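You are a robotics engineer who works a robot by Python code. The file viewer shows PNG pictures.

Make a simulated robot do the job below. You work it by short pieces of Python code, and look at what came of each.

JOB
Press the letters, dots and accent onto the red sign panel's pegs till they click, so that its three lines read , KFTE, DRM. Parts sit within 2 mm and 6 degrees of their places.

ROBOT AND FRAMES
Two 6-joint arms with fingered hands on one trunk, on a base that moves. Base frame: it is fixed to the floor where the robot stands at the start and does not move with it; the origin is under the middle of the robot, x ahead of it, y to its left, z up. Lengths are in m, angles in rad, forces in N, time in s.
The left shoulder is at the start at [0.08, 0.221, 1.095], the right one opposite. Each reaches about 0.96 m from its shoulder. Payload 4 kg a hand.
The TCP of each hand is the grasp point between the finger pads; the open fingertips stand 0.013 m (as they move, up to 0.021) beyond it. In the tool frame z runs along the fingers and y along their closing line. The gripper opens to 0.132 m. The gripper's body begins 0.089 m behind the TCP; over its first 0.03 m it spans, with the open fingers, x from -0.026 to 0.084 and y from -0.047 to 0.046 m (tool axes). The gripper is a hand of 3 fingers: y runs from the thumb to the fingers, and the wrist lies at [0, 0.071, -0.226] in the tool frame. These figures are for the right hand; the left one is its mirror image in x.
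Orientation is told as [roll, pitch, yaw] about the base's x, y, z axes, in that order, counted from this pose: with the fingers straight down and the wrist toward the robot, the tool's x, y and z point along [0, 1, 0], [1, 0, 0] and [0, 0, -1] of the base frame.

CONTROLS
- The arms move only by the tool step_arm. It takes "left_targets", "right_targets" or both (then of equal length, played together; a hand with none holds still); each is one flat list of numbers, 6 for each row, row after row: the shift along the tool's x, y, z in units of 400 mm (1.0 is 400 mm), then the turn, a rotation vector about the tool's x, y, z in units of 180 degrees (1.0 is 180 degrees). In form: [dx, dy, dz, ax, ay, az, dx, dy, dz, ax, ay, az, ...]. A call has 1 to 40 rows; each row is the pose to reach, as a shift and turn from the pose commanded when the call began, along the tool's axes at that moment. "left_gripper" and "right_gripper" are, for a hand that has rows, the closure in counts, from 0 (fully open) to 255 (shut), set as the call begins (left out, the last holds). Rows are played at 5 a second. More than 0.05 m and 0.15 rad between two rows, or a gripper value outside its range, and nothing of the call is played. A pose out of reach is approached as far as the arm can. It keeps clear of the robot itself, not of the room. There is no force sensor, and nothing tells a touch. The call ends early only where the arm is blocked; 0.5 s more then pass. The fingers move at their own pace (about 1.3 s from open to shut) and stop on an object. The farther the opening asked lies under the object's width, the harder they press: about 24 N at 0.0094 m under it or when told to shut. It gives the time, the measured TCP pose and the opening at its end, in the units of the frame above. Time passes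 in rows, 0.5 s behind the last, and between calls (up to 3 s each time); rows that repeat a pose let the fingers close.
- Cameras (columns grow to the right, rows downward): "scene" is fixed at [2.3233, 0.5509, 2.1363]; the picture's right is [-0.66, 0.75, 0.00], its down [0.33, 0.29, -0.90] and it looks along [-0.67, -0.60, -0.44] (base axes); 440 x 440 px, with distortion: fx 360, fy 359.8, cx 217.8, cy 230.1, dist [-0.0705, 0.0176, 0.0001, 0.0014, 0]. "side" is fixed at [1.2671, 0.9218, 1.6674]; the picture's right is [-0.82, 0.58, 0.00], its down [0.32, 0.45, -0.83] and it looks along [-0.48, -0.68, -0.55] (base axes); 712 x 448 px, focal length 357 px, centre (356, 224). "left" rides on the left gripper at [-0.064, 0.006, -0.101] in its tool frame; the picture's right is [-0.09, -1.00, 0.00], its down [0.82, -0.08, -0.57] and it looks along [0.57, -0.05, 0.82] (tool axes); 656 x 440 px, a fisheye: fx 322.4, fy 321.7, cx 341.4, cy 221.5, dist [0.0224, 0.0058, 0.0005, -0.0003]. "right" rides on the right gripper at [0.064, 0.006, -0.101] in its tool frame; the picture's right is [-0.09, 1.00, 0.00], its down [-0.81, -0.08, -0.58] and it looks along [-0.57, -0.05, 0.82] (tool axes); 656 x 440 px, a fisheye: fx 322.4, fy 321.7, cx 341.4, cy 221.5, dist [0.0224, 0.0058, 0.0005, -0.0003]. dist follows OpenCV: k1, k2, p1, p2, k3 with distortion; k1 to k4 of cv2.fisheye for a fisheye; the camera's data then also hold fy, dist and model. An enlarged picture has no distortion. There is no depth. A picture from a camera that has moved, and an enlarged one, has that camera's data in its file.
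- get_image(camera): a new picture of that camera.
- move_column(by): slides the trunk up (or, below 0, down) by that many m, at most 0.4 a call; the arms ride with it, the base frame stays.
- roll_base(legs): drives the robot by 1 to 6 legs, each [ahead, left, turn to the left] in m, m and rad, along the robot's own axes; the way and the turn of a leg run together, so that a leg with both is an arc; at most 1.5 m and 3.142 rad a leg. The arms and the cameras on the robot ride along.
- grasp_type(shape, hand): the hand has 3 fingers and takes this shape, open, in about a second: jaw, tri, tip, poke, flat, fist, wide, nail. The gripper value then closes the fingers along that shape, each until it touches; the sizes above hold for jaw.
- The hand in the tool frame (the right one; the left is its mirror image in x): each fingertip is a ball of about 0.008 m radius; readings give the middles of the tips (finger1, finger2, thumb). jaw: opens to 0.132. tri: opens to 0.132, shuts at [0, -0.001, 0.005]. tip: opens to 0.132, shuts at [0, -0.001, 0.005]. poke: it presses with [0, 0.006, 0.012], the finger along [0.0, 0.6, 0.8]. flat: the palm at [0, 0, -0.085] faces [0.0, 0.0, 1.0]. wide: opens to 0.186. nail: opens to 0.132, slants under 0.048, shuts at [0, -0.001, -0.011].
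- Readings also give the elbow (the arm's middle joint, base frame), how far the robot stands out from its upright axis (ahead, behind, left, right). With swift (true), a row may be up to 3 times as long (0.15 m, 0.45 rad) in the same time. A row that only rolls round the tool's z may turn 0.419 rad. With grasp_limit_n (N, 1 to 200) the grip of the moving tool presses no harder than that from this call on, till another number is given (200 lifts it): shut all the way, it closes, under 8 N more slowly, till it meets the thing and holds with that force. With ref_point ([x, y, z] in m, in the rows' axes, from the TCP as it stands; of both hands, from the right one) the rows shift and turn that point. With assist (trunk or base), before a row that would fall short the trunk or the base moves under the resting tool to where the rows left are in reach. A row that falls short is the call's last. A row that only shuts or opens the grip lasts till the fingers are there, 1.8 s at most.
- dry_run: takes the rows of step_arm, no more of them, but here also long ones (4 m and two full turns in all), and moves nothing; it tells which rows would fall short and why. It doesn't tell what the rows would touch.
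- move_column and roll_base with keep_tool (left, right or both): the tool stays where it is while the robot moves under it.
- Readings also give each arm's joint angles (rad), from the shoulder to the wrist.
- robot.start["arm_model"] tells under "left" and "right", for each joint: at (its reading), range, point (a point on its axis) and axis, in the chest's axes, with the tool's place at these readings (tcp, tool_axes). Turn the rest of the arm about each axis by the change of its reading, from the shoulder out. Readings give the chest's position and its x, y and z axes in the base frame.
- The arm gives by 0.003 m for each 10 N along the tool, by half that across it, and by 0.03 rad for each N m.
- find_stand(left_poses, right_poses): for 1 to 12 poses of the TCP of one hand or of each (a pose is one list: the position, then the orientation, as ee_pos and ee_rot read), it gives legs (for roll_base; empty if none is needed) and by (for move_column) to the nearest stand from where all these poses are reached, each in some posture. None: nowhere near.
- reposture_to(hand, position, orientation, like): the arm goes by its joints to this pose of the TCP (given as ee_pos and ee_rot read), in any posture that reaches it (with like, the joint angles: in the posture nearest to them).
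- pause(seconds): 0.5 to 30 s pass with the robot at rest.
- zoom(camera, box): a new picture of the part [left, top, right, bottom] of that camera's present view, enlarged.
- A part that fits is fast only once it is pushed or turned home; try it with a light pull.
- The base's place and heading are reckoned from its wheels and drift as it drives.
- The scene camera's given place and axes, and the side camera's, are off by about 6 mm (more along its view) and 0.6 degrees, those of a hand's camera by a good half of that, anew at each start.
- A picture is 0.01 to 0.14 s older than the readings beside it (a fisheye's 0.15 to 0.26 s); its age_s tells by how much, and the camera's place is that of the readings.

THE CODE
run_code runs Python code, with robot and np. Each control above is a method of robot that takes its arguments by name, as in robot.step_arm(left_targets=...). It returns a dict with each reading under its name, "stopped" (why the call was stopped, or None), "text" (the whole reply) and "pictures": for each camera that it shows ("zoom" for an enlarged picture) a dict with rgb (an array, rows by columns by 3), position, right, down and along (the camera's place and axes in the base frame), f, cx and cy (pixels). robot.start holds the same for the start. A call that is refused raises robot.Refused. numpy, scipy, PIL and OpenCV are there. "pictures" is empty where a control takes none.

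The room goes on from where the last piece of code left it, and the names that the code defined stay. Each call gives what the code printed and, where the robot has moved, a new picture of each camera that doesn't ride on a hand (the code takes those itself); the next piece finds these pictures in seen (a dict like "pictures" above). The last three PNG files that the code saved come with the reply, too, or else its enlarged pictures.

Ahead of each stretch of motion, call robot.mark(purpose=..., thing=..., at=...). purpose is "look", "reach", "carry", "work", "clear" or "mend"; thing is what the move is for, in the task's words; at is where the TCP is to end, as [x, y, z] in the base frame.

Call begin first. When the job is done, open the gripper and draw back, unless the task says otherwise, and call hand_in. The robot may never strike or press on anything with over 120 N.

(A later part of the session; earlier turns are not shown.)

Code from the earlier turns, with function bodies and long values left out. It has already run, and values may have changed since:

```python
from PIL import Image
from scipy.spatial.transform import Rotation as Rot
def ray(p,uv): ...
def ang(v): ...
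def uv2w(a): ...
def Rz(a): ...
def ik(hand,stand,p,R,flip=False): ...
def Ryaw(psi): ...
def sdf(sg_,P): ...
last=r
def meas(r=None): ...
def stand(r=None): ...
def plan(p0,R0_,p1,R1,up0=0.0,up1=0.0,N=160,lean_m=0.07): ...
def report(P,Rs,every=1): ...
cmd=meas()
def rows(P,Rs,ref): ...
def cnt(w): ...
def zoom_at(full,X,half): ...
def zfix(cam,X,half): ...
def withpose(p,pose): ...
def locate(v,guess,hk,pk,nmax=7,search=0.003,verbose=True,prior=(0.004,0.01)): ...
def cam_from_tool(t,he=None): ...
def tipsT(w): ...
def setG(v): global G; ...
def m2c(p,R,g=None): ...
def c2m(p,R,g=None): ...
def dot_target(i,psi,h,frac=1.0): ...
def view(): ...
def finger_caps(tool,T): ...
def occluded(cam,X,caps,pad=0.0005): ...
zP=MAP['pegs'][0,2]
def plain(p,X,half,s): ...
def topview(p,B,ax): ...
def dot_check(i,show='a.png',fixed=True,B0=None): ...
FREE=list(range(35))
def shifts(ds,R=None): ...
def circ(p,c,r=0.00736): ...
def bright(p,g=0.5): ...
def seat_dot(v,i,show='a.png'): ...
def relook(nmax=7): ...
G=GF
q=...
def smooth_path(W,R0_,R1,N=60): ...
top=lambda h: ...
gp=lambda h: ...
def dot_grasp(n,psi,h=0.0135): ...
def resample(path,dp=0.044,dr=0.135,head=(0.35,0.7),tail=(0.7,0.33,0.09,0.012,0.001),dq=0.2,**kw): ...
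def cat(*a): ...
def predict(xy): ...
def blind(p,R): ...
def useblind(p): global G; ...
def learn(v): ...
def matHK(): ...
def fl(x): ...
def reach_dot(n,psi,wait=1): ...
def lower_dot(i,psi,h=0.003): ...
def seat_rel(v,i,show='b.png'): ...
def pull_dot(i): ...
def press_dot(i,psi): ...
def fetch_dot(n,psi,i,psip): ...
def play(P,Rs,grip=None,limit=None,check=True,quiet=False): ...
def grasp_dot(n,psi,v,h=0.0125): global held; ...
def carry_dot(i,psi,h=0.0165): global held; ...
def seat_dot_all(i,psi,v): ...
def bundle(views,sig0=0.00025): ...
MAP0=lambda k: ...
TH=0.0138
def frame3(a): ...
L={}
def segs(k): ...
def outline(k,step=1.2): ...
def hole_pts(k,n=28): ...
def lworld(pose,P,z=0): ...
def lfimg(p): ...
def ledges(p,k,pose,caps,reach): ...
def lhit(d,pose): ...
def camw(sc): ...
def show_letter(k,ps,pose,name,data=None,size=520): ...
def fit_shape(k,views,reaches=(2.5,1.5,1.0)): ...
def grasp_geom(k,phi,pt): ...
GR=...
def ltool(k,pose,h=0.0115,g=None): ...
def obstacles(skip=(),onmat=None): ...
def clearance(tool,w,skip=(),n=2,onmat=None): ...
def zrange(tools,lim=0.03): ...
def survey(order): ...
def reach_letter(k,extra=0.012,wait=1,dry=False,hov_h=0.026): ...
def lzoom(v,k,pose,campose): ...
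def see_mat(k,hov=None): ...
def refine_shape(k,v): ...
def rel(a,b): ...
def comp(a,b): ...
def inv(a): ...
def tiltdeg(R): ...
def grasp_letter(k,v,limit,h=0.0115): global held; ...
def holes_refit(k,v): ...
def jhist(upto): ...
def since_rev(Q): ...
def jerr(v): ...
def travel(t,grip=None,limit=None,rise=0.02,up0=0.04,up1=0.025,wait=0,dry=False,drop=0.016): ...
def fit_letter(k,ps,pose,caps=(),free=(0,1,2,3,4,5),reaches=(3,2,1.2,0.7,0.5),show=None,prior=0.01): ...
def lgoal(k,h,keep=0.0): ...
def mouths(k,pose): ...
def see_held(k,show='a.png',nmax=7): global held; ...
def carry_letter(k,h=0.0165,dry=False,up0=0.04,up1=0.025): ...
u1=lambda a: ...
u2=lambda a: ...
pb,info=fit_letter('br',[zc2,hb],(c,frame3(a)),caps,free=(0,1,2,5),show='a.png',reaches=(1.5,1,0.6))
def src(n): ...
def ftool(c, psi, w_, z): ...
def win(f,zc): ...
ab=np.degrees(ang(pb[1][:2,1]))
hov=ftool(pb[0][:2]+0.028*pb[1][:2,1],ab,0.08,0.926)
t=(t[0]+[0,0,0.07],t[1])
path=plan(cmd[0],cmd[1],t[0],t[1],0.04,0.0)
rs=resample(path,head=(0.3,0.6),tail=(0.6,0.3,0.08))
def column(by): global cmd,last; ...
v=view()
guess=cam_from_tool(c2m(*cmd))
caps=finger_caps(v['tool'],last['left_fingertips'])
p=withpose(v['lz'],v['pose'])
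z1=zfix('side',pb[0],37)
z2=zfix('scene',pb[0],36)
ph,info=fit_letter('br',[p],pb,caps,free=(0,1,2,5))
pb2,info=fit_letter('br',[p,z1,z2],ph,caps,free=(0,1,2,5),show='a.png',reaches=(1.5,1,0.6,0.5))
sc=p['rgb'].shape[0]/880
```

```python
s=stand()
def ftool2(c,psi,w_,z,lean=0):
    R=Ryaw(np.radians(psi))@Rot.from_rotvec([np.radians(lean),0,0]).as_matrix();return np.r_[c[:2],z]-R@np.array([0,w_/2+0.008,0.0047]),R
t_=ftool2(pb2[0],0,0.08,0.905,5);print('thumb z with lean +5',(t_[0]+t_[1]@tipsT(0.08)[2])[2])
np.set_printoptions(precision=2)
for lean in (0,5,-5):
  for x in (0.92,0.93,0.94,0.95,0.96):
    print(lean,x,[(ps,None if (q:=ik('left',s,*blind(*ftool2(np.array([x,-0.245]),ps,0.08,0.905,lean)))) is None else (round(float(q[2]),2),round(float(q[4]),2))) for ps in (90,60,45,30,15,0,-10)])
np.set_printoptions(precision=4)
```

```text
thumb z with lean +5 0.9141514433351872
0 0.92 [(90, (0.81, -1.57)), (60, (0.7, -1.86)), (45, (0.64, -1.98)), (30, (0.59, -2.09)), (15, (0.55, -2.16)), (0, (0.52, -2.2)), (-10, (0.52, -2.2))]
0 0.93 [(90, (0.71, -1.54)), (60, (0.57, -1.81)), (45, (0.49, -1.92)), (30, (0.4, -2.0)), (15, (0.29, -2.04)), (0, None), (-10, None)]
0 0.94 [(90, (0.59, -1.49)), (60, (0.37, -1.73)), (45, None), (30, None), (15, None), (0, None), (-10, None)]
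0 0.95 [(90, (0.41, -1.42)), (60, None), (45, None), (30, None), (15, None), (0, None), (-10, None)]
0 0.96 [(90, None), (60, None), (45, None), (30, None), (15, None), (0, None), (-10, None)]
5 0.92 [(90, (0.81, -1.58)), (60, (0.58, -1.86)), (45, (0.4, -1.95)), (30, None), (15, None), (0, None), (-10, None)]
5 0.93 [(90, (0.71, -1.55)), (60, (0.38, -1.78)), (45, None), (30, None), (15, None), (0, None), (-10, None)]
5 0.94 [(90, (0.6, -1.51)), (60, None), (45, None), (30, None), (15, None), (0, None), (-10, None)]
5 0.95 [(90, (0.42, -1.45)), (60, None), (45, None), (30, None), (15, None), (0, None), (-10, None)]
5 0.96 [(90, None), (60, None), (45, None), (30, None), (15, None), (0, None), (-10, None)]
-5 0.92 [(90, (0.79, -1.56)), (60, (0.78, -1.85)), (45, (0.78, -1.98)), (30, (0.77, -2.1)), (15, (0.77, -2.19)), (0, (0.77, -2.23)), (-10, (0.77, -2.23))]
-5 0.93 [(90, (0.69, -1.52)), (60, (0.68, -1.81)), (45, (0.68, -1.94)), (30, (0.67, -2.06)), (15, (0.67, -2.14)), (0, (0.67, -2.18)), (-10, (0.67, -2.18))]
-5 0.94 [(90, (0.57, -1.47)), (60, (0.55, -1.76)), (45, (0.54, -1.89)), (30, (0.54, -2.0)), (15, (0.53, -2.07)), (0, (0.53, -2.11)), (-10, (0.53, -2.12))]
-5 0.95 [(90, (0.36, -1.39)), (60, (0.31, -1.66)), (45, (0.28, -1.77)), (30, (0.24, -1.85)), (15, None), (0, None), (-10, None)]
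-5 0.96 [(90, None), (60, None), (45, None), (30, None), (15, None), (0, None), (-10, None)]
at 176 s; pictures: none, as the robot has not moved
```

```python
a0=np.degrees(ang(pb2[1][:2,1]));dl=16
c0=lworld(pb2,np.array([[-0.3,-1.2]]))[0];zc_=pb2[0][2]+0.008-0.003
def pdist(P): # distance outside the panel footprint
    dx=P[...,0]-0.9505;dy=-0.1948-P[...,1];return np.where((dx>0)&(dy>0),np.hypot(dx,dy),np.maximum(dx,dy))
c1=np.array([0.927,-0.242]);psi1=38
T0=ftool2(c0,a0+dl,0.08,zc_);hb=rel(T0,pb2)
def dragpose(s_):
    h=np.clip((s_-0.08)/0.92,0,1);h=0.5*h+0.5*(3*h*h-2*h**3)
    return ftool2(c0[:2]+(c1-c0[:2])*s_+np.array([-0.003,0.0015])*np.sin(np.pi*s_),a0+dl+(psi1-a0-dl)*h,0.08,zc_)
for s_ in np.linspace(0,1,16):
    T=dragpose(s_);B=comp(T,hb);tp=T[0]+tipsT(0.08)@T[1].T
    print('%.2f'%s_,'breve a %.0f'%np.degrees(ang(B[1][:2,1])),'gap %.1f'%(pdist(lworld(B,outline('br')[0])).min()*1000),'fingers',((pdist(tp[:2])-0.008)*1000).round(1),'thumb',tp[2].round(3),ik('left',stand(),*m2c(*T)).round(2))
tp=T0[0]+tipsT(0.08)@T0[1].T;q=(tp[:2]-pb2[0])@pb2[1][:,:2]*1000;print(q,sdf(segs('br'),q)[0])
```

```text
0.00 breve a 116 gap 1.4 fingers [5.1 4.2] thumb [ 1.02  -0.271  0.903] [ 1.11  0.93  0.62  0.56 -1.09  2.18]
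0.07 breve a 116 gap 2.8 fingers [2.6 6.7] thumb [ 1.018 -0.274  0.903] [ 1.11  0.91  0.65  0.55 -1.1   2.19]
0.13 breve a 113 gap 4.3 fingers [0.9 8.8] thumb [ 1.011 -0.28   0.903] [ 1.11  0.9   0.66  0.57 -1.14  2.15]
0.20 breve a 108 gap 4.7 fingers [ 0.8 10.5] thumb [ 1.002 -0.287  0.903] [ 1.1   0.9   0.67  0.6  -1.19  2.07]
0.27 breve a 102 gap 6.0 fingers [ 2.6 12. ] thumb [ 0.99  -0.295  0.903] [ 1.1   0.9   0.67  0.63 -1.25  1.98]
0.33 breve a 94 gap 8.7 fingers [ 5.7 13.4] thumb [ 0.977 -0.303  0.903] [ 1.1   0.9   0.67  0.66 -1.32  1.87]
0.40 breve a 87 gap 9.9 fingers [ 9.6 14.6] thumb [ 0.962 -0.31   0.903] [ 1.1   0.91  0.66  0.68 -1.4   1.76]
0.47 breve a 78 gap 10.8 fingers [14.  15.8] thumb [ 0.946 -0.314  0.903] [ 1.09  0.91  0.64  0.7  -1.48  1.65]
0.53 breve a 70 gap 11.8 fingers [18.5 16.9] thumb [ 0.93  -0.317  0.903] [ 1.09  0.92  0.62  0.7  -1.57  1.53]
0.60 breve a 61 gap 13.1 fingers [23.2 18.1] thumb [ 0.914 -0.318  0.903] [ 1.08  0.94  0.6   0.69 -1.65  1.42]
0.67 breve a 53 gap 14.7 fingers [27.8 19.5] thumb [ 0.899 -0.317  0.903] [ 1.08  0.95  0.58  0.67 -1.73  1.3 ]
0.73 breve a 45 gap 16.6 fingers [32.2 21.1] thumb [ 0.886 -0.314  0.903] [ 1.07  0.96  0.55  0.64 -1.8   1.19]
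0.80 breve a 38 gap 18.8 fingers [36.6 22.9] thumb [ 0.874 -0.311  0.903] [ 1.07  0.97  0.53  0.6  -1.86  1.08]
0.87 breve a 32 gap 21.3 fingers [40.7 25. ] thumb [ 0.864 -0.307  0.903] [ 1.06  0.98  0.52  0.57 -1.91  0.98]
0.93 breve a 26 gap 24.2 fingers [44.6 27.4] thumb [ 0.856 -0.304  0.903] [ 1.05  0.98  0.51  0.53 -1.96  0.9 ]
1.00 breve a 22 gap 27.1 fingers [48.3 30.1] thumb [ 0.851 -0.302  0.903] [ 1.04  0.99  0.5   0.5  -1.99  0.84]
[[ 10.8506   1.9974]
 [-11.4506  -4.3974]] [-4.0466 -2.2929]
at 176 s; pictures: none, as the robot has not moved
```

```python
c1=np.array([0.929,-0.243]);psi1=40
def dragpose(s_):
    h=np.clip((s_-0.06)/0.94,0,1);h=0.5*h+0.5*(3*h*h-2*h**3)
    return ftool2(c0[:2]+(c1-c0[:2])*s_+np.array([0.0025,-0.0015])*np.sin(np.pi*s_**0.6),a0+dl+(psi1-a0-dl)*h,0.08,zc_)
m=[(pdist((T[0]+tipsT(0.08)@T[1].T)[:2]).min()-0.008,pdist(lworld(comp(T,hb),outline('br')[0])).min()) for T in map(dragpose,np.linspace(0,1,40))]
print((np.array(m)[:12]*1000).round(1).T)
assert np.array(m)[:,0].min()>0.0035
t0=m2c(*T0);up=t0[0]+[0,0,0.003]
pa1=smooth_path([cmd[0],np.r_[(0.35*cmd[0]+0.65*up)[:2],cmd[0][2]-0.003],up+[0,0,0.012],up+[0,0,0.004]],cmd[1],t0[1])
ra=resample(pa1,dp=0.012,dr=0.09,head=(0.5,),tail=(0.7,0.4))
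P_=list(ra[0])+[t0[0]+[0,0,0.0035],t0[0]+[0,0,0.001],t0[0]];R_=list(ra[1])+[t0[1]]*3
for s_ in (0.02,0.07,0.14,0.21,0.26,0.28):
    T=m2c(*dragpose(s_));P_.append(T[0]);R_.append(T[1])
robot.mark(purpose='mend',thing='accent (breve)',at=fl(m2c(*dragpose(1))[0]))
play(np.array(P_),R_)
Gd=dict(G)
def see_br(guess_pose,show='a.png',free=(0,1,2,5),reaches=(4,3,2,1.2,0.7,0.5)):
    v=view();guess=cam_from_tool(c2m(*cmd));v['lz']=lzoom(v,'br',guess_pose,guess)
    locate(v,guess,matHK(),FREE,search=0.004,nmax=6,verbose=False);setG(v)
    caps=finger_caps(v['tool'],last['left_fingertips']);ps=[withpose(v['lz'],v['pose']),zfix('side',guess_pose[0],37),zfix('scene',guess_pose[0],36)]
    pose,info=fit_letter('br',ps,guess_pose,caps,free=free,show=show,reaches=reaches);v['letter']=pose;v['ps']=ps;v['caps']=caps
    print('refs',len(v['ob']),'breve',pose[0],'a %.1f'%np.degrees(ang(pose[1][:2,1])),'tilt',tiltdeg(pose[1]),info,'tips',last['left_fingertips']);return v
ex=comp(dragpose(0.28),hb);print('expected',ex[0],np.degrees(ang(ex[1][:2,1])))
v=see_br(ex)
```

```text
[[ 4.2  5.3  5.1  4.8  4.8  4.9  5.2  5.7  6.3  7.   7.8  8.8]
 [ 1.4  3.1  4.3  5.3  6.3  7.3  8.   8.7  9.4 10.  10.5 11. ]]
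rows 16 stopped None t 179.6 pos [ 0.9758 -0.2666  0.9083] err mm [-0.9  0.5  4.7] rot err [ 0.68 -0.11 -0.  ] w 0.0796 chest 1.3682
expected [ 0.9503 -0.2117  0.8974] 98.98985086457188
tool in map [ 0.9733 -0.2553  0.9094] yaw 116.27 lean [ 0.51 -0.22] cmd-map mm [  3.4 -11.7  -5.8] [-0.55  0.06 -1.4 ]
refs 9 breve [ 0.9506 -0.2114  0.8969] a 104.6 tilt [0. 0.] {'n': [(5, 4), (15, 10), (4, 0)], 'res': [0.2, 0.28, 0.29], 'grow': [-0.26, 0.03, 0.31, -0.07, -0.0, 0.0]} tips [[-0.0122, 0.048, 0.0046], [0.0119, 0.0474, 0.0051], [0.0001, -0.0492, 0.0042]]
at 180 s; pictures: scene, side, a.png
```

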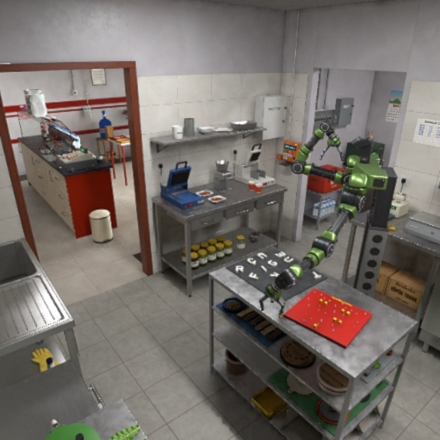

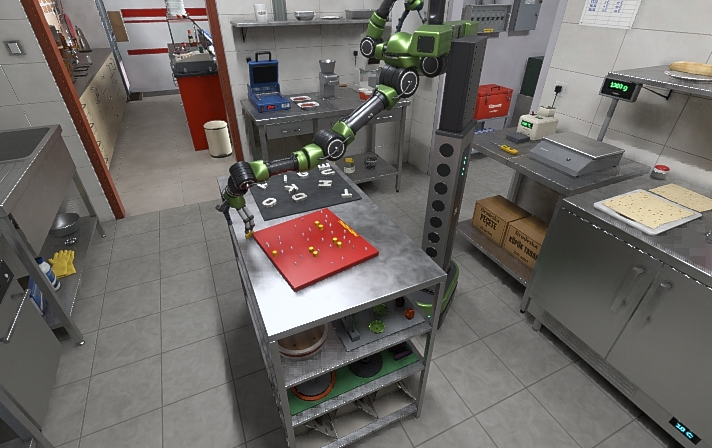

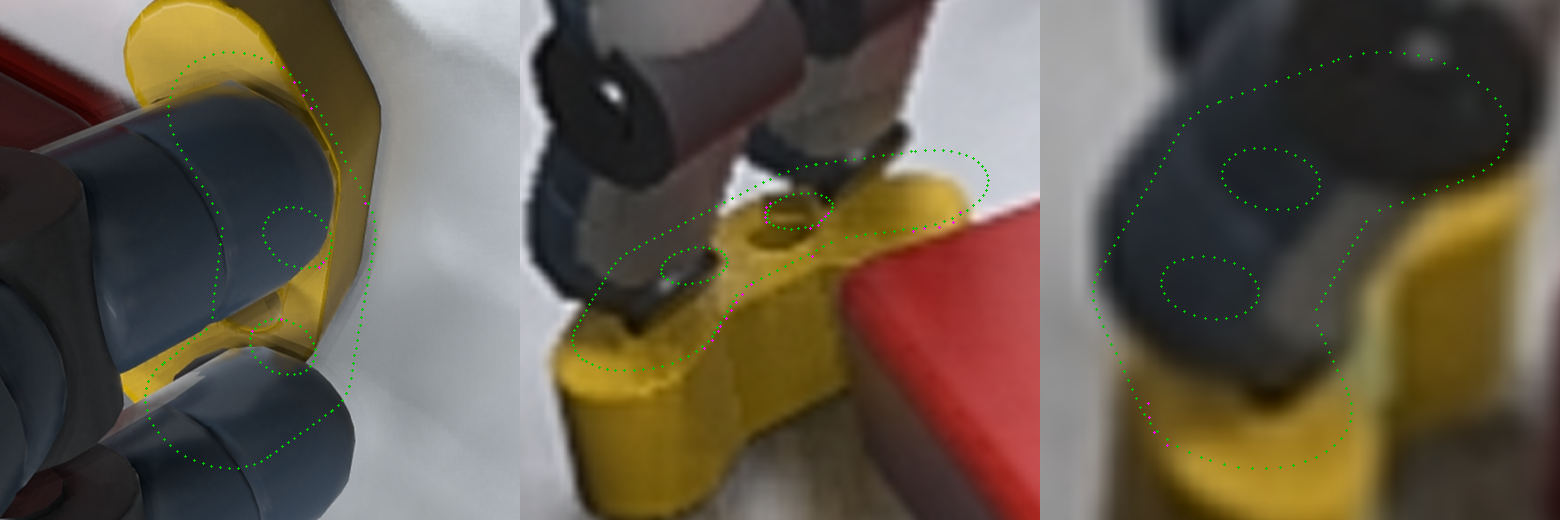

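```python
def mvp(pose,du,dv,da): return (pose[0]+pose[1]@np.array([du,dv,0])/1000,Rz(np.radians(da))@pose[1])
best=[]
for du in (2,4,6):
  for dv in (1,3,5):
    for da in (0,6):
        q,info=fit_letter('br',v['ps'],mvp(ex,du,dv,da),v['caps'],free=(0,1,5),reaches=(2,1.2,0.7))
        best.append((-sum(a+b for a,b in info['n']),q,info))
best.sort(key=lambda o:o[0])
for b in best[:4]: print(b[1][0],np.degrees(ang(b[1][1][:2,1])).round(1),b[2])
q=best[0][1];show_letter('br',v['ps'],q,'a.png',size=600)
tp=v['tool'][0]+np.array(last['left_fingertips'])@v['tool'][1].T;print('balls in breve frame',((tp-q[0])@q[1]*1000).round(1))
Image.fromarray(v['full']['rgb']).resize((1312,880),Image.BICUBIC).save('b.png')
```

```text
[ 0.9537 -0.2075  0.8974] 104.7 {'n': [(30, 9), (39, 27), (28, 0)], 'res': [0.16, 0.32, 0.25], 'grow': [-0.16, 0.35, -0.28, 0.13, 0.08, 0.0]}
[ 0.9535 -0.2075  0.8974] 104.9 {'n': [(25, 10), (41, 27), (29, 0)], 'res': [0.17, 0.28, 0.23], 'grow': [-0.15, 0.44, -0.2, 0.11, 0.11, 0.0]}
[ 0.9535 -0.2075  0.8974] 104.9 {'n': [(25, 10), (41, 27), (28, 0)], 'res': [0.16, 0.29, 0.22], 'grow': [-0.14, 0.44, -0.21, 0.11, 0.1, 0.0]}
[ 0.9536 -0.2075  0.8974] 105.1 {'n': [(24, 9), (41, 28), (29, 0)], 'res': [0.2, 0.28, 0.22], 'grow': [-0.17, 0.41, -0.21, 0.15, 0.1, 0.0]}
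balls in breve frame [[  9.2  -1.8   7.8]
 [-14.3  -7.2   7.1]
 [ 16.7 -99.4   7.5]]
at 180 s; pictures: a.png, b.png
```

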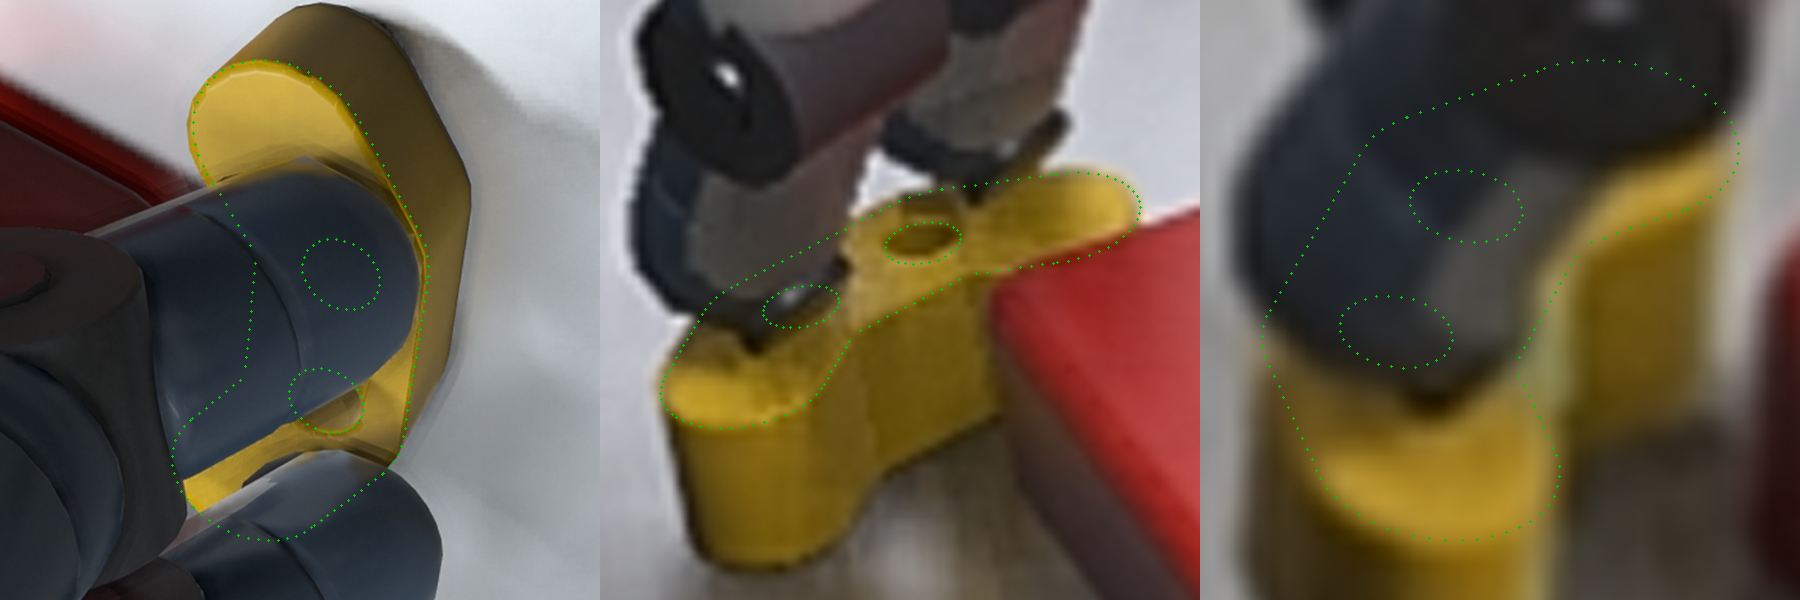

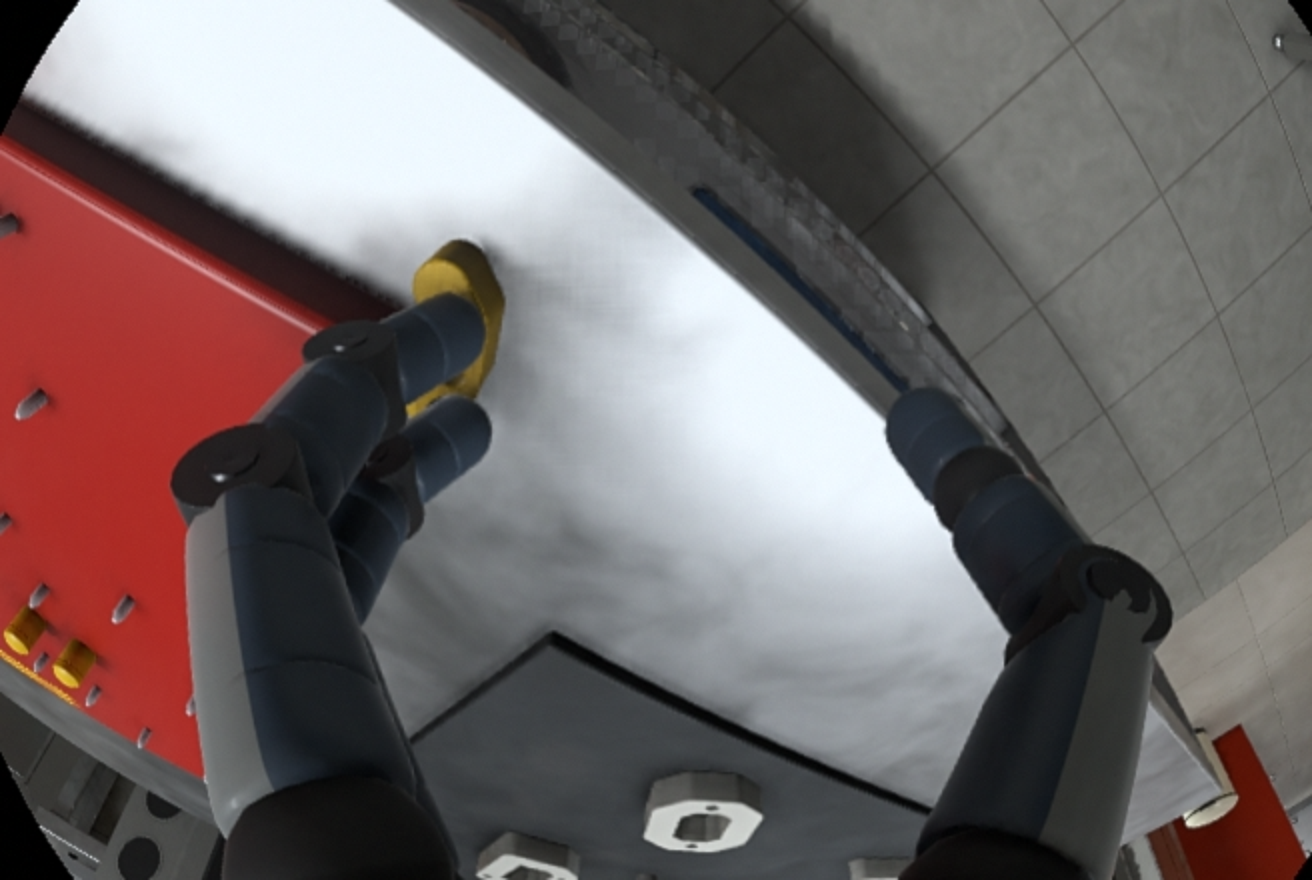

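```python
G=dict(Gd)
ss=np.linspace(0.28,1,60);Ts=[m2c(*dragpose(s_)) for s_ in ss]
path=(np.array([T[0] for T in Ts])+np.array([0,0,0.0013]),[T[1] for T in Ts])
rs=resample(path,dp=0.03,dr=0.142,head=(0.5,),tail=(0.5,))
e=rs[0][-1];rs=cat(rs,(np.array([e+[0,0,0.003],e+[0,0,0.009],e+[0,0,0.0135],e+[0,0,0.0145],e+[0,0,0.0146]]),[rs[1][-1]]*5))
print(len(rs[0]))
play(*rs)
ex=comp(dragpose(1),hb);print('expected',ex[0],np.degrees(ang(ex[1][:2,1])))
v=view();guess=cam_from_tool(c2m(*cmd));locate(v,guess,matHK(),FREE,search=0.005,nmax=6);setG(v)
z1=zfix('side',ex[0],37);z2=zfix('scene',ex[0],36);v['lz']=zoom_at(withpose(v['full'],v['pose']),ex[0],80)
v['ps']=[withpose(v['lz'],v['pose']),z1,z2];show_letter('br',v['ps'],ex,'a.png',size=560)
Image.fromarray(v['full']['rgb']).resize((1312,880),Image.BICUBIC).save('b.png')
```

```text
15
left hand would fall short: row 13, 14, 15 (row 13: joint 5 at its end (1 is at the shoulder); short by 0.006 m and 0.0 rad; no clear posture reaches the last pose from here; it does with the base 0.0 m ahead and 0.2 to the left and the trunk moved by 0.15; it does with the tool turned by [0.332, -0.401, 0.0] rad about the base axes; with assist the robot looks for a place from which the rows are in reach)
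left fingertips at the last pose, as now bent (base frame): [[0.941, -0.262, 0.917], [0.926, -0.244, 0.917], [0.859, -0.315, 0.917]]
Traceback (most recent call last):
  File "code101", line 7, in <module>
    play(*rs)
    ~~~~^^^^^
  File "code71", line 5, in play
    r=_play(P,Rs,grip,limit,check,quiet);HIST.append((np.array(P),np.array(Rs),stand(r),r['clock']));return r
  File "code22", line 17, in play
    if 'would fall short' in d['text']: print(d['text']);raise RuntimeError('dry run')
                                                         ^^^^^^^^^^^^^^^^^^^^^^^^^^^^^
RuntimeError: dry run
at 180 s; pictures: scene, side
```

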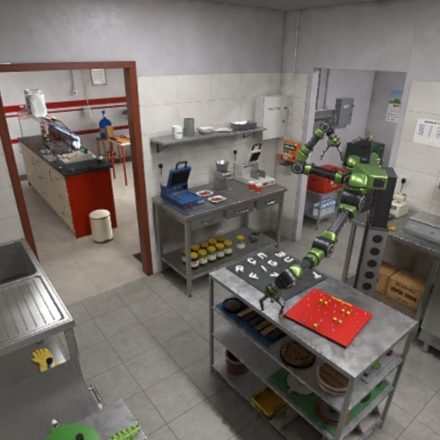

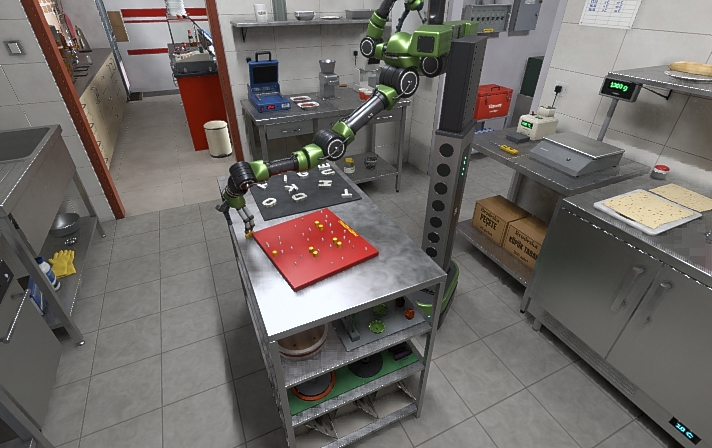

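```python
G=dict(Gd)
rs=resample(path,dp=0.03,dr=0.142,head=(0.5,),tail=(0.5,))
lf=[m2c(*ftool2(c1,ps_,0.08,zc_+0.0013+dz)) for ps_,dz in ((40.3,0.003),(43,0.008),(49,0.014),(55,0.0185),(58,0.0202),(58.6,0.0205),(58.7,0.0205))]
rs=cat(rs,(np.array([t_[0] for t_ in lf]),[t_[1] for t_ in lf]))
play(*rs)
ex=comp(dragpose(1),hb);print('expected',ex[0],np.degrees(ang(ex[1][:2,1])))
v=view();guess=cam_from_tool(c2m(*cmd));locate(v,guess,matHK(),FREE,search=0.005,nmax=6);setG(v)
z1=zfix('side',ex[0],37);z2=zfix('scene',ex[0],36);v['lz']=zoom_at(withpose(v['full'],v['pose']),ex[0],80)
v['ps']=[withpose(v['lz'],v['pose']),z1,z2];show_letter('br',v['ps'],ex,'a.png',size=560)
Image.fromarray(v['full']['rgb']).resize((1312,880),Image.BICUBIC).save('b.png')
```

```text
rows 17 stopped None t 183.0 pos [ 0.9079 -0.2941  0.9283] err mm [-2.4  0.5  2.9] rot err [ 0.14  0.32 -0.15] w 0.0793 chest 1.3682
expected [ 0.9302 -0.2428  0.8974] 23.999999999999982
seen 27:0.15 28:0.11 34:0.10 33:0.08 O.0:0.06 1:0.03 2:0.05 3:0.08 6:0.05 7:0.06 8:0.15 K.0:0.06 7:0.05 8:0.16
tool in map [ 0.9041 -0.2826  0.9286] yaw 57.75 lean [ 0.02 -0.24] cmd-map mm [  6.1 -12.   -3.2] [-0.07  0.08  0.84]
at 183 s; pictures: scene, side, a.png, b.png
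```

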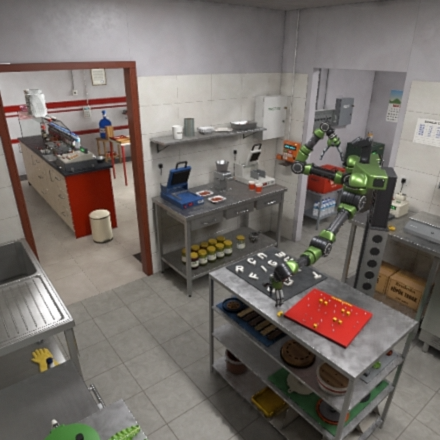

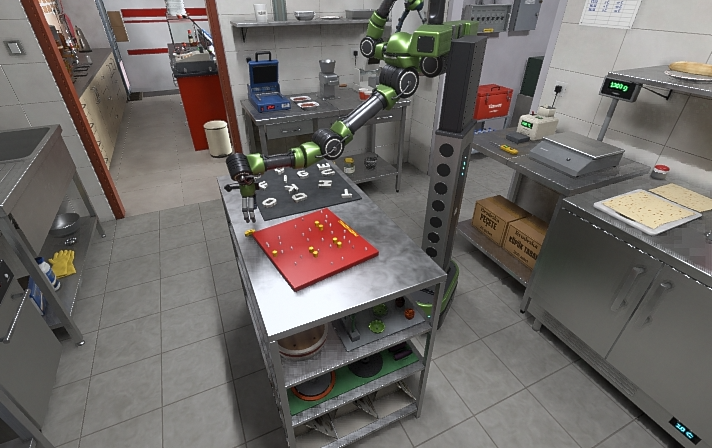

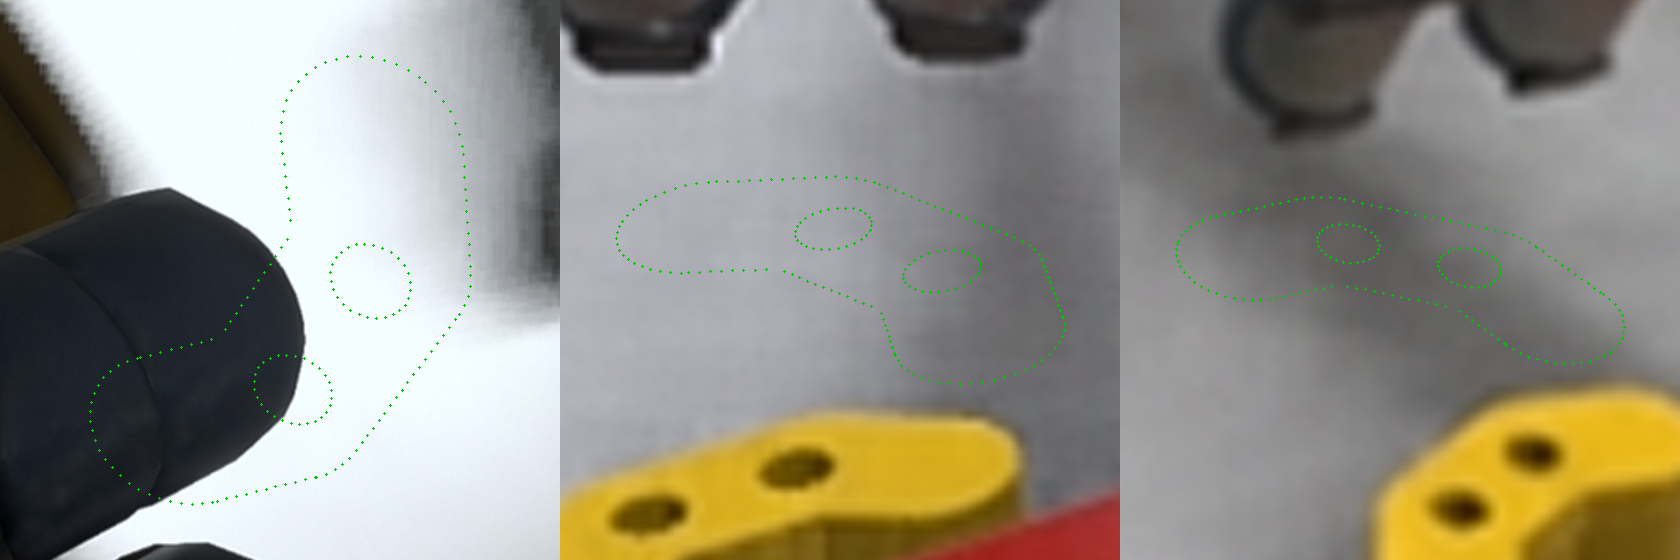

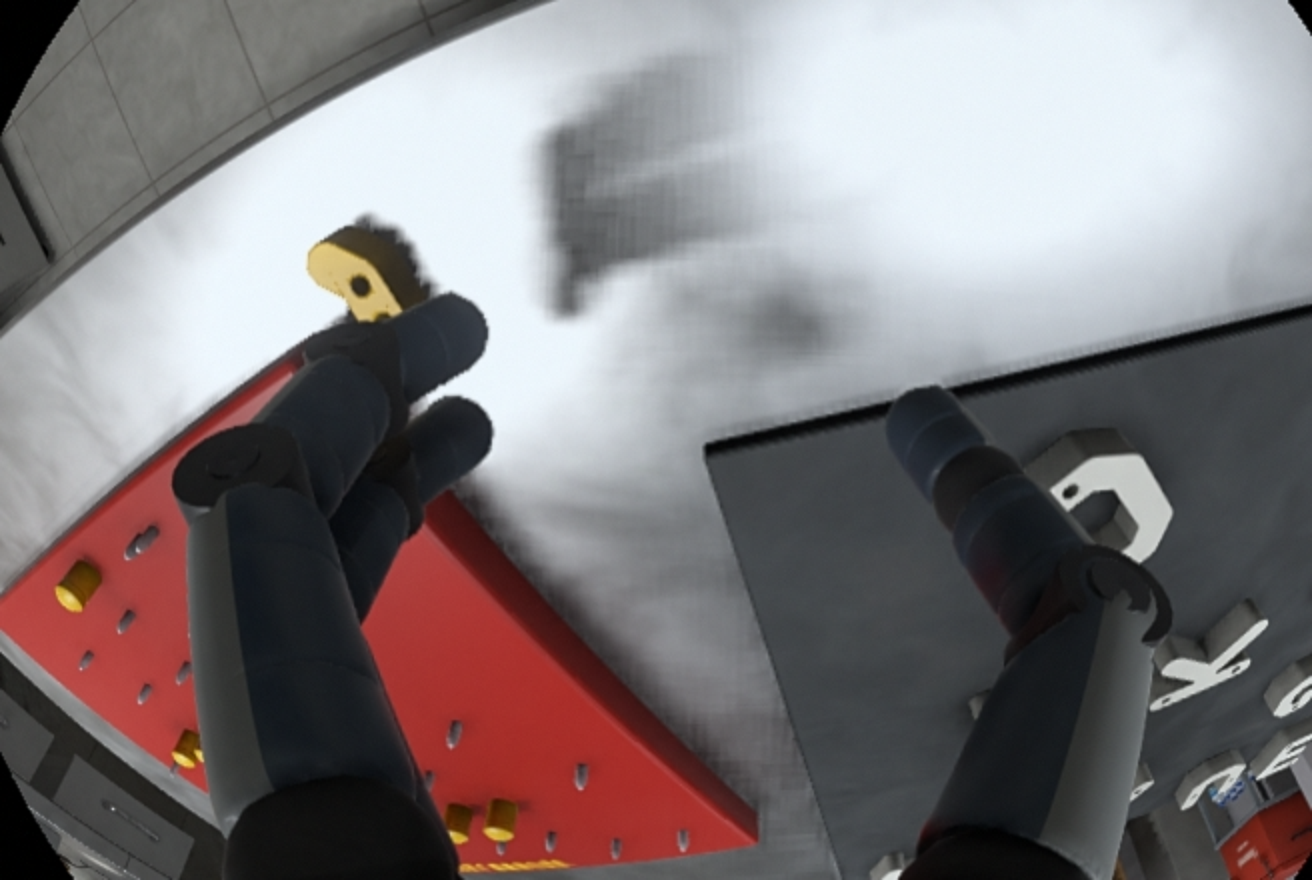

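```python
X0=np.array([0.951,-0.213,0.8974]);z1=zfix('side',X0,37);z2=zfix('scene',X0,36);v['lz']=zoom_at(withpose(v['full'],v['pose']),X0,60)
v['ps']=[withpose(v['lz'],v['pose']),z1,z2];caps=finger_caps(v['tool'],last['left_fingertips'])
best=[]
for dy in (-0.003,0,0.003):
  for a_ in (92,100,108):
    q,info=fit_letter('br',v['ps'],(X0+[0,dy,0],frame3(np.radians(a_))),caps,free=(0,1,5),reaches=(3,2,1.2,0.7))
    best.append((-sum(a+b for a,b in info['n']),q,info))
best.sort(key=lambda o:o[0])
for b in best[:3]: print(b[1][0],np.degrees(ang(b[1][1][:2,1])).round(1),b[2])
pb=best[0][1];show_letter('br',v['ps'],pb,'a.png',size=560)
print('gap to panel',pdist(lworld(pb,outline('br')[0])).min())
for nm,pt in (('concave middle',(0,11)),('notch A',(2.6,11)),('notch B',(-2.6,11)),('inner A',(6,13.3))): X=lworld(pb,np.array([pt]))[0];print(nm,X,(pdist(X)-0.008)*1000)
```

```text
[ 0.9492 -0.2176  0.8974] 87.4 {'n': [(43, 34), (74, 56), (75, 56)], 'res': [0.32, 0.17, 0.13], 'grow': [-0.5, -0.09, -0.08, -0.01, -0.01, 0.03]}
[ 0.9491 -0.2176  0.8974] 87.3 {'n': [(42, 34), (74, 56), (75, 56)], 'res': [0.34, 0.17, 0.12], 'grow': [-0.5, -0.09, -0.08, -0.01, -0.01, 0.03]}
[ 0.9491 -0.2176  0.8974] 88.5 {'n': [(32, 35), (76, 56), (77, 56)], 'res': [0.16, 0.15, 0.19], 'grow': [-0.39, -0.13, -0.02, 0.01, -0.01, 0.02]}
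gap to panel 0.013983547323116463
concave middle [ 0.9497 -0.2066  0.8974] 3.7965694986326697
notch A [ 0.9523 -0.2067  0.8974] 4.04549780105669
notch B [ 0.9471 -0.2065  0.8974] 3.6764556351250657
inner A [ 0.9558 -0.2046  0.8974] 3.1012085456771645
at 183 s; pictures: a.png
```

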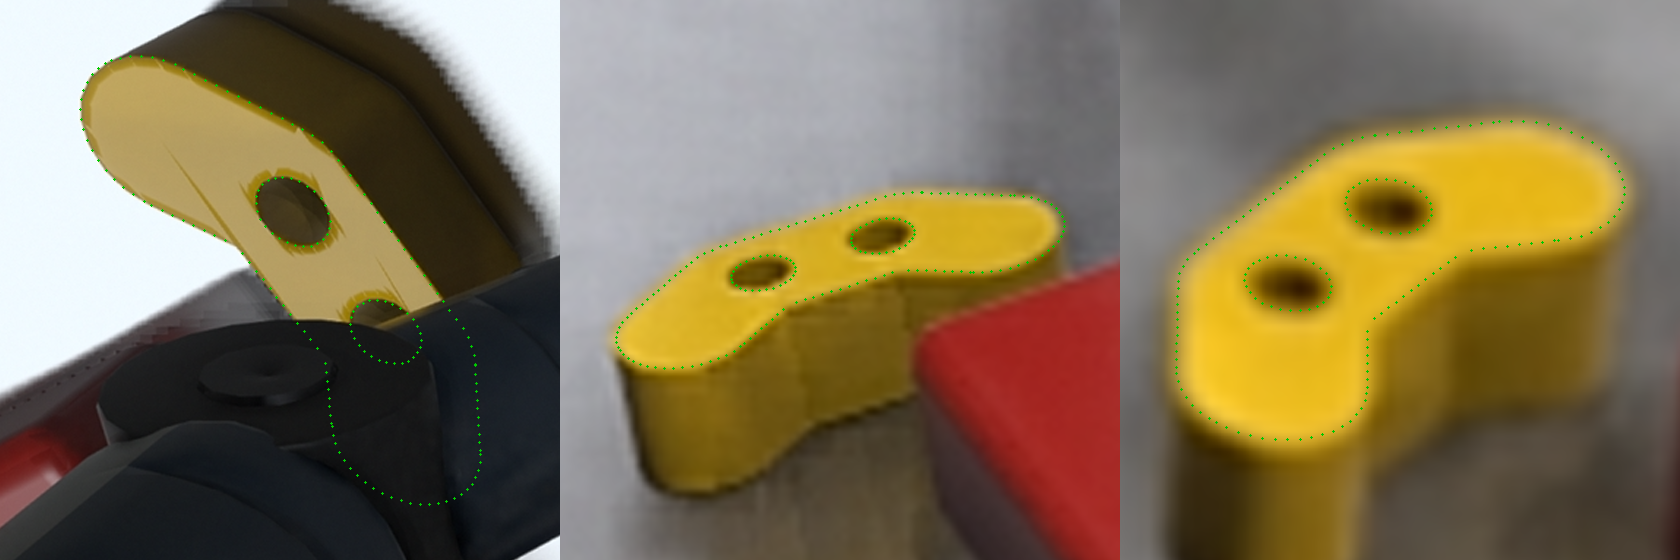

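```python
from scipy.optimize import brentq
def hitq(S,pt,yd,xd,s_,sign,Rb,t0=45):
    t=np.arange(t0,-40,-0.25);d,_=sdf(S,pt+s_*xd+(sign*t)[:,None]*yd);m=d<Rb
    if not m.any(): return np.nan
    i=np.argmax(m)
    if i==0: return sign*t[0]
    return sign*(t[i-1]+(t[i]-t[i-1])*(d[i-1]-Rb)/(d[i-1]-d[i]))
def landscape(k,phi,pt,offs,Rb=7.0,sp=12.0,kd=1.25,F=5.0,t0=60):
    """energy (mm of opening) against sideways shift, the turn being free"""
    S=segs(k);pt=np.array(pt,float);out=[];y0=np.array([-np.sin(np.radians(phi)),np.cos(np.radians(phi))]);x0=np.array([-y0[1],y0[0]])
    for sg in(-1,1):
        ph=phi;row=[]
        for o in offs:
            def E(ph):
                yd=np.array([-np.sin(np.radians(ph)),np.cos(np.radians(ph))]);xd=np.array([-yd[1],yd[0]]);c=pt+sg*o*x0
                f1,f2,t=hitq(S,c,yd,xd,-sp,1,Rb,t0),hitq(S,c,yd,xd,sp,1,Rb,t0),hitq(S,c,yd,xd,0,-1,Rb,t0)
                e=(f1+f2)/2-t+kd*(f1-f2)**2/4/F;return 99 if np.isnan(e) else e
            for st_ in(2,1,0.5,0.25):
                for it in range(12):
                    c3=[ph-st_,ph,ph+st_];j=int(np.argmin([E(x) for x in c3]));ph=c3[j]
                    if j==1:break
            row.append((sg*o,ph,E(ph)))
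        out+=row[::-1] if sg<0 else row[1:]
    return np.array(out)
np.set_printoptions(precision=2,linewidth=220)
for Rb in(7.5,6.8):
    a=landscape('br',180,(0,-3),np.arange(0,14.1,1),Rb,F=2);print(Rb);print(a[:15].T)
for k in GR:
    if k=='br':continue
    a=landscape(k,GR[k]['phi'],GR[k]['c'],np.array([0,1,2,3,4,6,8]));print(k,'phi',a[:,1].round(0));print('    E',(a[:,2]-a[6,2]))
np.set_printoptions(precision=4)
```

```text
7.5
[[-14.   -13.   -12.   -11.   -10.    -9.    -8.    -7.    -6.    -5.    -4.    -3.    -2.    -1.    -0.  ]
 [140.5  143.   146.   149.5  152.5  155.5  159.   162.5  165.75 167.25 169.   170.5  172.75 176.   179.5 ]
 [ 24.55  24.55  24.56  24.59  24.62  24.6   24.56  24.53  24.68  24.92  25.18  25.48  25.78  26.02  26.08]]
6.8
[[-14.   -13.   -12.   -11.   -10.    -9.    -8.    -7.    -6.    -5.    -4.    -3.    -2.    -1.    -0.  ]
 [139.5  142.5  145.75 149.5  152.5  155.5  158.75 162.5  165.5  167.25 168.75 170.5  172.75 176.   179.5 ]
 [ 22.95  22.98  23.01  23.07  23.12  23.13  23.08  23.07  23.23  23.47  23.73  24.03  24.32  24.56  24.63]]
O phi [-101.  -96.  -91.  -90.  -90.  -90.  -90.  -90.  -90.  -90.  -88.  -80.  -78.]
    E [-1.28 -0.36 -0.02  0.01  0.01  0.    0.   -0.   -0.01 -0.02 -0.08 -0.55 -1.47]
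C phi [-88. -90. -90. -90. -90. -90. -90. -90. -90. -90. -90. -90. -91.]
    E [-1.65 -0.97 -0.44 -0.25 -0.11 -0.03  0.   -0.03 -0.11 -0.24 -0.43 -0.95 -1.62]
I phi [-90. -90. -90. -90. -90. -90. -90. -90. -90. -90. -90. -90. -90.]
    E [0. 0. 0. 0. 0. 0. 0. 0. 0. 0. 0. 0. 0.]
G phi [-82. -83. -84. -84. -84. -84. -84. -83. -82. -81. -80. -79. -78.]
    E [-0.35 -0.23 -0.1  -0.04  0.01  0.04  0.   -0.14 -0.37 -0.69 -1.12 -2.28 -3.9 ]
F phi [-114. -110. -108. -106. -105. -104. -102. -100.  -98.  -95.  -80.  -86.  -92.]
    E [-5.18 -2.94 -1.43 -0.89 -0.47 -0.17  0.    0.04 -0.06 -0.35 -4.94 -5.59 -5.83]
R phi [-89. -90. -90. -90. -90. -90. -90. -90. -90. -90. -90. -92. -93.]
    E [-1.63 -0.93 -0.4  -0.21 -0.08 -0.01  0.   -0.04 -0.15 -0.3  -0.46 -0.78 -1.07]
K phi [ 80.  80.  81.  82.  84.  87.  90.  92.  95.  98.  99. 100. 100.]
    E [5.46 3.79 2.1  1.26 0.59 0.15 0.   0.06 0.37 0.95 1.74 3.4  5.05]
E phi [ 97. 100.  96.  95.  93.  92.  90.  88.  87.  85.  84.  80.  83.]
    E [-4.44 -2.58 -1.08 -0.59 -0.26 -0.06  0.   -0.07 -0.28 -0.63 -1.13 -2.67 -4.6 ]
T phi [102.  96.  90.  90.  90.  90.  90.  90.  90.  90.  90.  90.  92.]
    E [ 2.51  0.49  0.    0.   -0.    0.    0.   -0.    0.   -0.   -0.   -0.01 -0.17]
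U2 phi [-92. -90. -90. -90. -90. -90. -90. -90. -90. -90. -90. -90. -90.]
    E [-0.08  0.01  0.01  0.01  0.    0.    0.   -0.   -0.   -0.01 -0.01 -0.01 -0.02]
D phi [-101.  -98.  -91.  -90.  -90.  -90.  -90.  -90.  -90.  -90.  -89.  -82.  -79.]
    E [-1.37 -0.46 -0.05  0.    0.    0.    0.   -0.   -0.   -0.01 -0.06 -0.47 -1.4 ]
U1 phi [90. 90. 90. 90. 90. 90. 90. 90. 90. 90. 90. 90. 92.]
    E [-0.01 -0.01 -0.   -0.   -0.   -0.    0.    0.    0.    0.    0.    0.01 -0.08]
M phi [-94. -90. -90. -90. -90. -90. -90. -90. -90. -90. -90. -90. -90.]
    E [-0.02  0.13  0.09  0.07  0.04  0.02  0.   -0.02 -0.04 -0.07 -0.09 -0.13 -0.17]
at 183 s; pictures: none, as the robot has not moved
```

```python
Sb=segs('br')
def pushsim(pose,path,c=11,mu=1.0,Rb=8.0):
    # path: ball centre in mm (map); quasi-static push, ellipsoidal limit surface
    x=pose[0][:2]*1000;a=ang(pose[1][:2,1]);cg=np.array([0,-1.2]);x=x+uv2w(a)@cg;out=[]
    for p0,p1 in zip(path[:-1],path[1:]):
        for it in range(4):
            M=uv2w(a);q=(p1-x)@M+cg
            ds=[sdf(Sb[i:i+1],q) for i in range(3)];i=int(np.argmin([d[0] for d in ds]));d,vv=ds[i];pen=Rb-d
            if pen<=1e-4: break
            n=-vv/np.linalg.norm(vv);r=q+n*d-cg;t=np.array([-n[1],n[0]]);rp=np.array([-r[1],r[0]]);W=np.eye(2)+np.outer(rp,rp)/c**2
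            dv=(p1-p0)@M if it==0 else 0*n;want=n*pen+t*(dv@t);f=np.linalg.solve(W,want)
            if f@n<=0 or abs(f@t)>mu*(f@n): f=n+mu*np.sign(f@t)*t;f=f*pen/max(1e-6,(W@f)@n)
            x=x+M@f;a+=(rp@f)/c**2
        out.append((*(x-uv2w(a)@cg),np.degrees(a),*q))
    return np.array(out)
def arc(p0,h0,segs_):
    P=[np.array(p0,float)];h=np.radians(h0)
    for ln,turn in segs_:
        n=int(ln/0.25)
        for i in range(n): h+=np.radians(turn)/n;P.append(P[-1]+0.25*np.array([np.cos(h),np.sin(h)]))
    return np.array(P)
A=lworld(pb,L['br']['nodes'][3:4])[0,:2]*1000;print(A)
for nm,pth in (('a',arc(A+[0,18],-90,[(16,0),(40,-75)])),('b',arc(A+[-1,18],-85,[(20,0),(36,-80)])),('c',arc(A+[1,18],-90,[(10,0),(40,-85)])),('d',arc(A+[-1,18],-85,[(24,0),(30,-70)]))):
    print(nm,'end',pth[-1].round(1))
    for c_ in(8,11,15):
        print('   ',c_,[pushsim(pb,pth,c_,mu)[-1].round(0).tolist() for mu in(0.5,1.0,1.6)])
```

```text
[ 963.2041 -216.4213]
a end [ 940.4 -243.8]
    8 [[939.0, -232.0, -66.0, 4.0, 12.0], [938.0, -233.0, -62.0, 3.0, 11.0], [932.0, -237.0, -52.0, -3.0, 11.0]]
    11 [[932.0, -236.0, -30.0, 3.0, 11.0], [930.0, -240.0, -23.0, -1.0, 11.0], [930.0, -240.0, -23.0, -1.0, 11.0]]
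    15 [[930.0, -241.0, -2.0, 2.0, 11.0], [930.0, -241.0, -2.0, 2.0, 11.0], [930.0, -241.0, -2.0, 2.0, 11.0]]
b end [ 944.8 -245.4]
    8 [[943.0, -231.0, -60.0, 6.0, 13.0], [942.0, -234.0, -62.0, 3.0, 11.0], [941.0, -235.0, -57.0, 3.0, 11.0]]
    11 [[937.0, -237.0, -31.0, 3.0, 11.0], [934.0, -242.0, -22.0, -1.0, 11.0], [934.0, -242.0, -21.0, -1.0, 11.0]]
    15 [[934.0, -244.0, -1.0, 2.0, 11.0], [934.0, -244.0, -1.0, 2.0, 11.0], [934.0, -244.0, -1.0, 2.0, 11.0]]
c end [ 939.5 -235.2]
    8 [[931.0, -228.0, -38.0, 1.0, 11.0], [930.0, -230.0, -38.0, -2.0, 11.0], [930.0, -230.0, -38.0, -2.0, 11.0]]
    11 [[929.0, -232.0, -13.0, 1.0, 11.0], [929.0, -231.0, -16.0, 1.0, 11.0], [929.0, -231.0, -16.0, 1.0, 11.0]]
    15 [[928.0, -237.0, 22.0, 2.0, 11.0], [928.0, -235.0, 14.0, 3.0, 11.0], [926.0, -233.0, 14.0, 5.0, 13.0]]
d end [ 950.1 -246.7]
    8 [[946.0, -229.0, -43.0, 10.0, 15.0], [946.0, -234.0, -51.0, 5.0, 13.0], [945.0, -237.0, -50.0, 3.0, 11.0]]
    11 [[942.0, -239.0, -32.0, 3.0, 11.0], [940.0, -241.0, -23.0, 1.0, 11.0], [940.0, -242.0, -23.0, -0.0, 11.0]]
    15 [[939.0, -245.0, 0.0, 2.0, 11.0], [939.0, -245.0, 0.0, 2.0, 11.0], [939.0, -245.0, 0.0, 2.0, 11.0]]
at 183 s; pictures: none, as the robot has not moved
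```

```python
res=[]
import itertools,time
t_0=time.time()
for dx,h0,l1,l2,tn in itertools.product((-2,),(-85,-100),(25,35),(25,35),(-45,-70)):
    pth=arc(A+[dx,18],h0,[(l1,0),(l2,tn)]);o=np.array([pushsim(pb,pth[::2],c_,mu)[-1] for c_ in(9,12,15) for mu in(0.7,1.4)])
    print((dx,h0,l1,l2,tn),'end',pth[-1].round(0),'x',o[:,0].round(0),'y',o[:,1].round(0),'a',o[:,2].round(0))
print(time.time()-t_0)
```

```text
(-2, -85, 25, 25, -45) end [ 956. -247.] x [947. 948. 946. 946. 945. 945.] y [-233. -239. -242. -242. -245. -245.] a [-29. -31. -12. -10.   5.   5.]
(-2, -85, 25, 25, -70) end [ 952. -244.] x [945. 943. 941. 941. 940. 940.] y [-235. -237. -241. -242. -243. -243.] a [-39. -33.  -7.  -7.   7.   7.]
(-2, -85, 25, 35, -45) end [ 953. -256.] x [948. 948. 945. 944. 942. 942.] y [-232. -242. -246. -249. -252. -252.] a [-25. -45. -30. -25.  -8.  -8.]
(-2, -85, 25, 35, -70) end [ 947. -252.] x [945. 942. 938. 938. 936. 936.] y [-235. -241. -244. -245. -250. -250.] a [-52. -54. -29. -28.  -3.  -3.]
(-2, -85, 35, 25, -45) end [ 957. -256.] x [949. 950. 947. 948. 946. 946.] y [-230. -236. -241. -250. -253. -253.] a [ -9. -30. -24. -23.  -8.  -6.]
(-2, -85, 35, 25, -70) end [ 952. -254.] x [947. 948. 945. 943. 942. 942.] y [-231. -240. -245. -247. -251. -251.] a [-28. -49. -33. -24.  -5.  -4.]
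(-2, -85, 35, 35, -45) end [ 954. -266.] x [949. 951. 948. 947. 945. 944.] y [-230. -235. -239. -257. -258. -260.] a [ -5. -20. -16. -38. -23. -17.]
(-2, -85, 35, 35, -70) end [ 948. -262.] x [949. 949. 944. 941. 938. 938.] y [-230. -237. -243. -253. -255. -256.] a [-11. -40. -42. -40. -21. -20.]
(-2, -100, 25, 25, -45) end [ 944. -244.] x [933. 932. 933. 933. 933. 933.] y [-239. -242. -246. -244. -246. -244.] a [-16. -21.  10.   0.  18.  14.]
(-2, -100, 25, 25, -70) end [ 940. -240.] x [929. 929. 930. 929. 929. 929.] y [-241. -239. -243. -240. -242. -241.] a [  1. -12.  17.   6.  22.  18.]
(-2, -100, 25, 35, -45) end [ 938. -252.] x [933. 932. 928. 927. 928. 927.] y [-241. -242. -250. -251. -253. -252.] a [-47. -44.  -6. -12.   9.   4.]
(-2, -100, 25, 35, -70) end [ 934. -246.] x [923. 922. 923. 922. 923. 922.] y [-243. -244. -249. -246. -248. -247.] a [-26. -23.  11.  -4.  15.  10.]
(-2, -100, 35, 25, -45) end [ 942. -253.] x [937. 937. 933. 933. 931. 931.] y [-241. -243. -247. -247. -253. -253.] a [-49. -50. -23. -22.   4.   2.]
(-2, -100, 35, 25, -70) end [ 938. -249.] x [934. 933. 928. 928. 927. 927.] y [-239. -239. -246. -247. -251. -250.] a [-53. -52. -14. -13.  12.   8.]
(-2, -100, 35, 35, -45) end [ 937. -262.] x [938. 937. 930. 929. 927. 927.] y [-240. -244. -252. -253. -256. -256.] a [-51. -59. -42. -37. -16. -17.]
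(-2, -100, 35, 35, -70) end [ 932. -256.] x [933. 931. 925. 924. 921. 921.] y [-242. -245. -247. -248. -256. -256.] a [-72. -73. -40. -40.   3.  -0.]
4.951183319091797
at 183 s; pictures: none, as the robot has not moved
```

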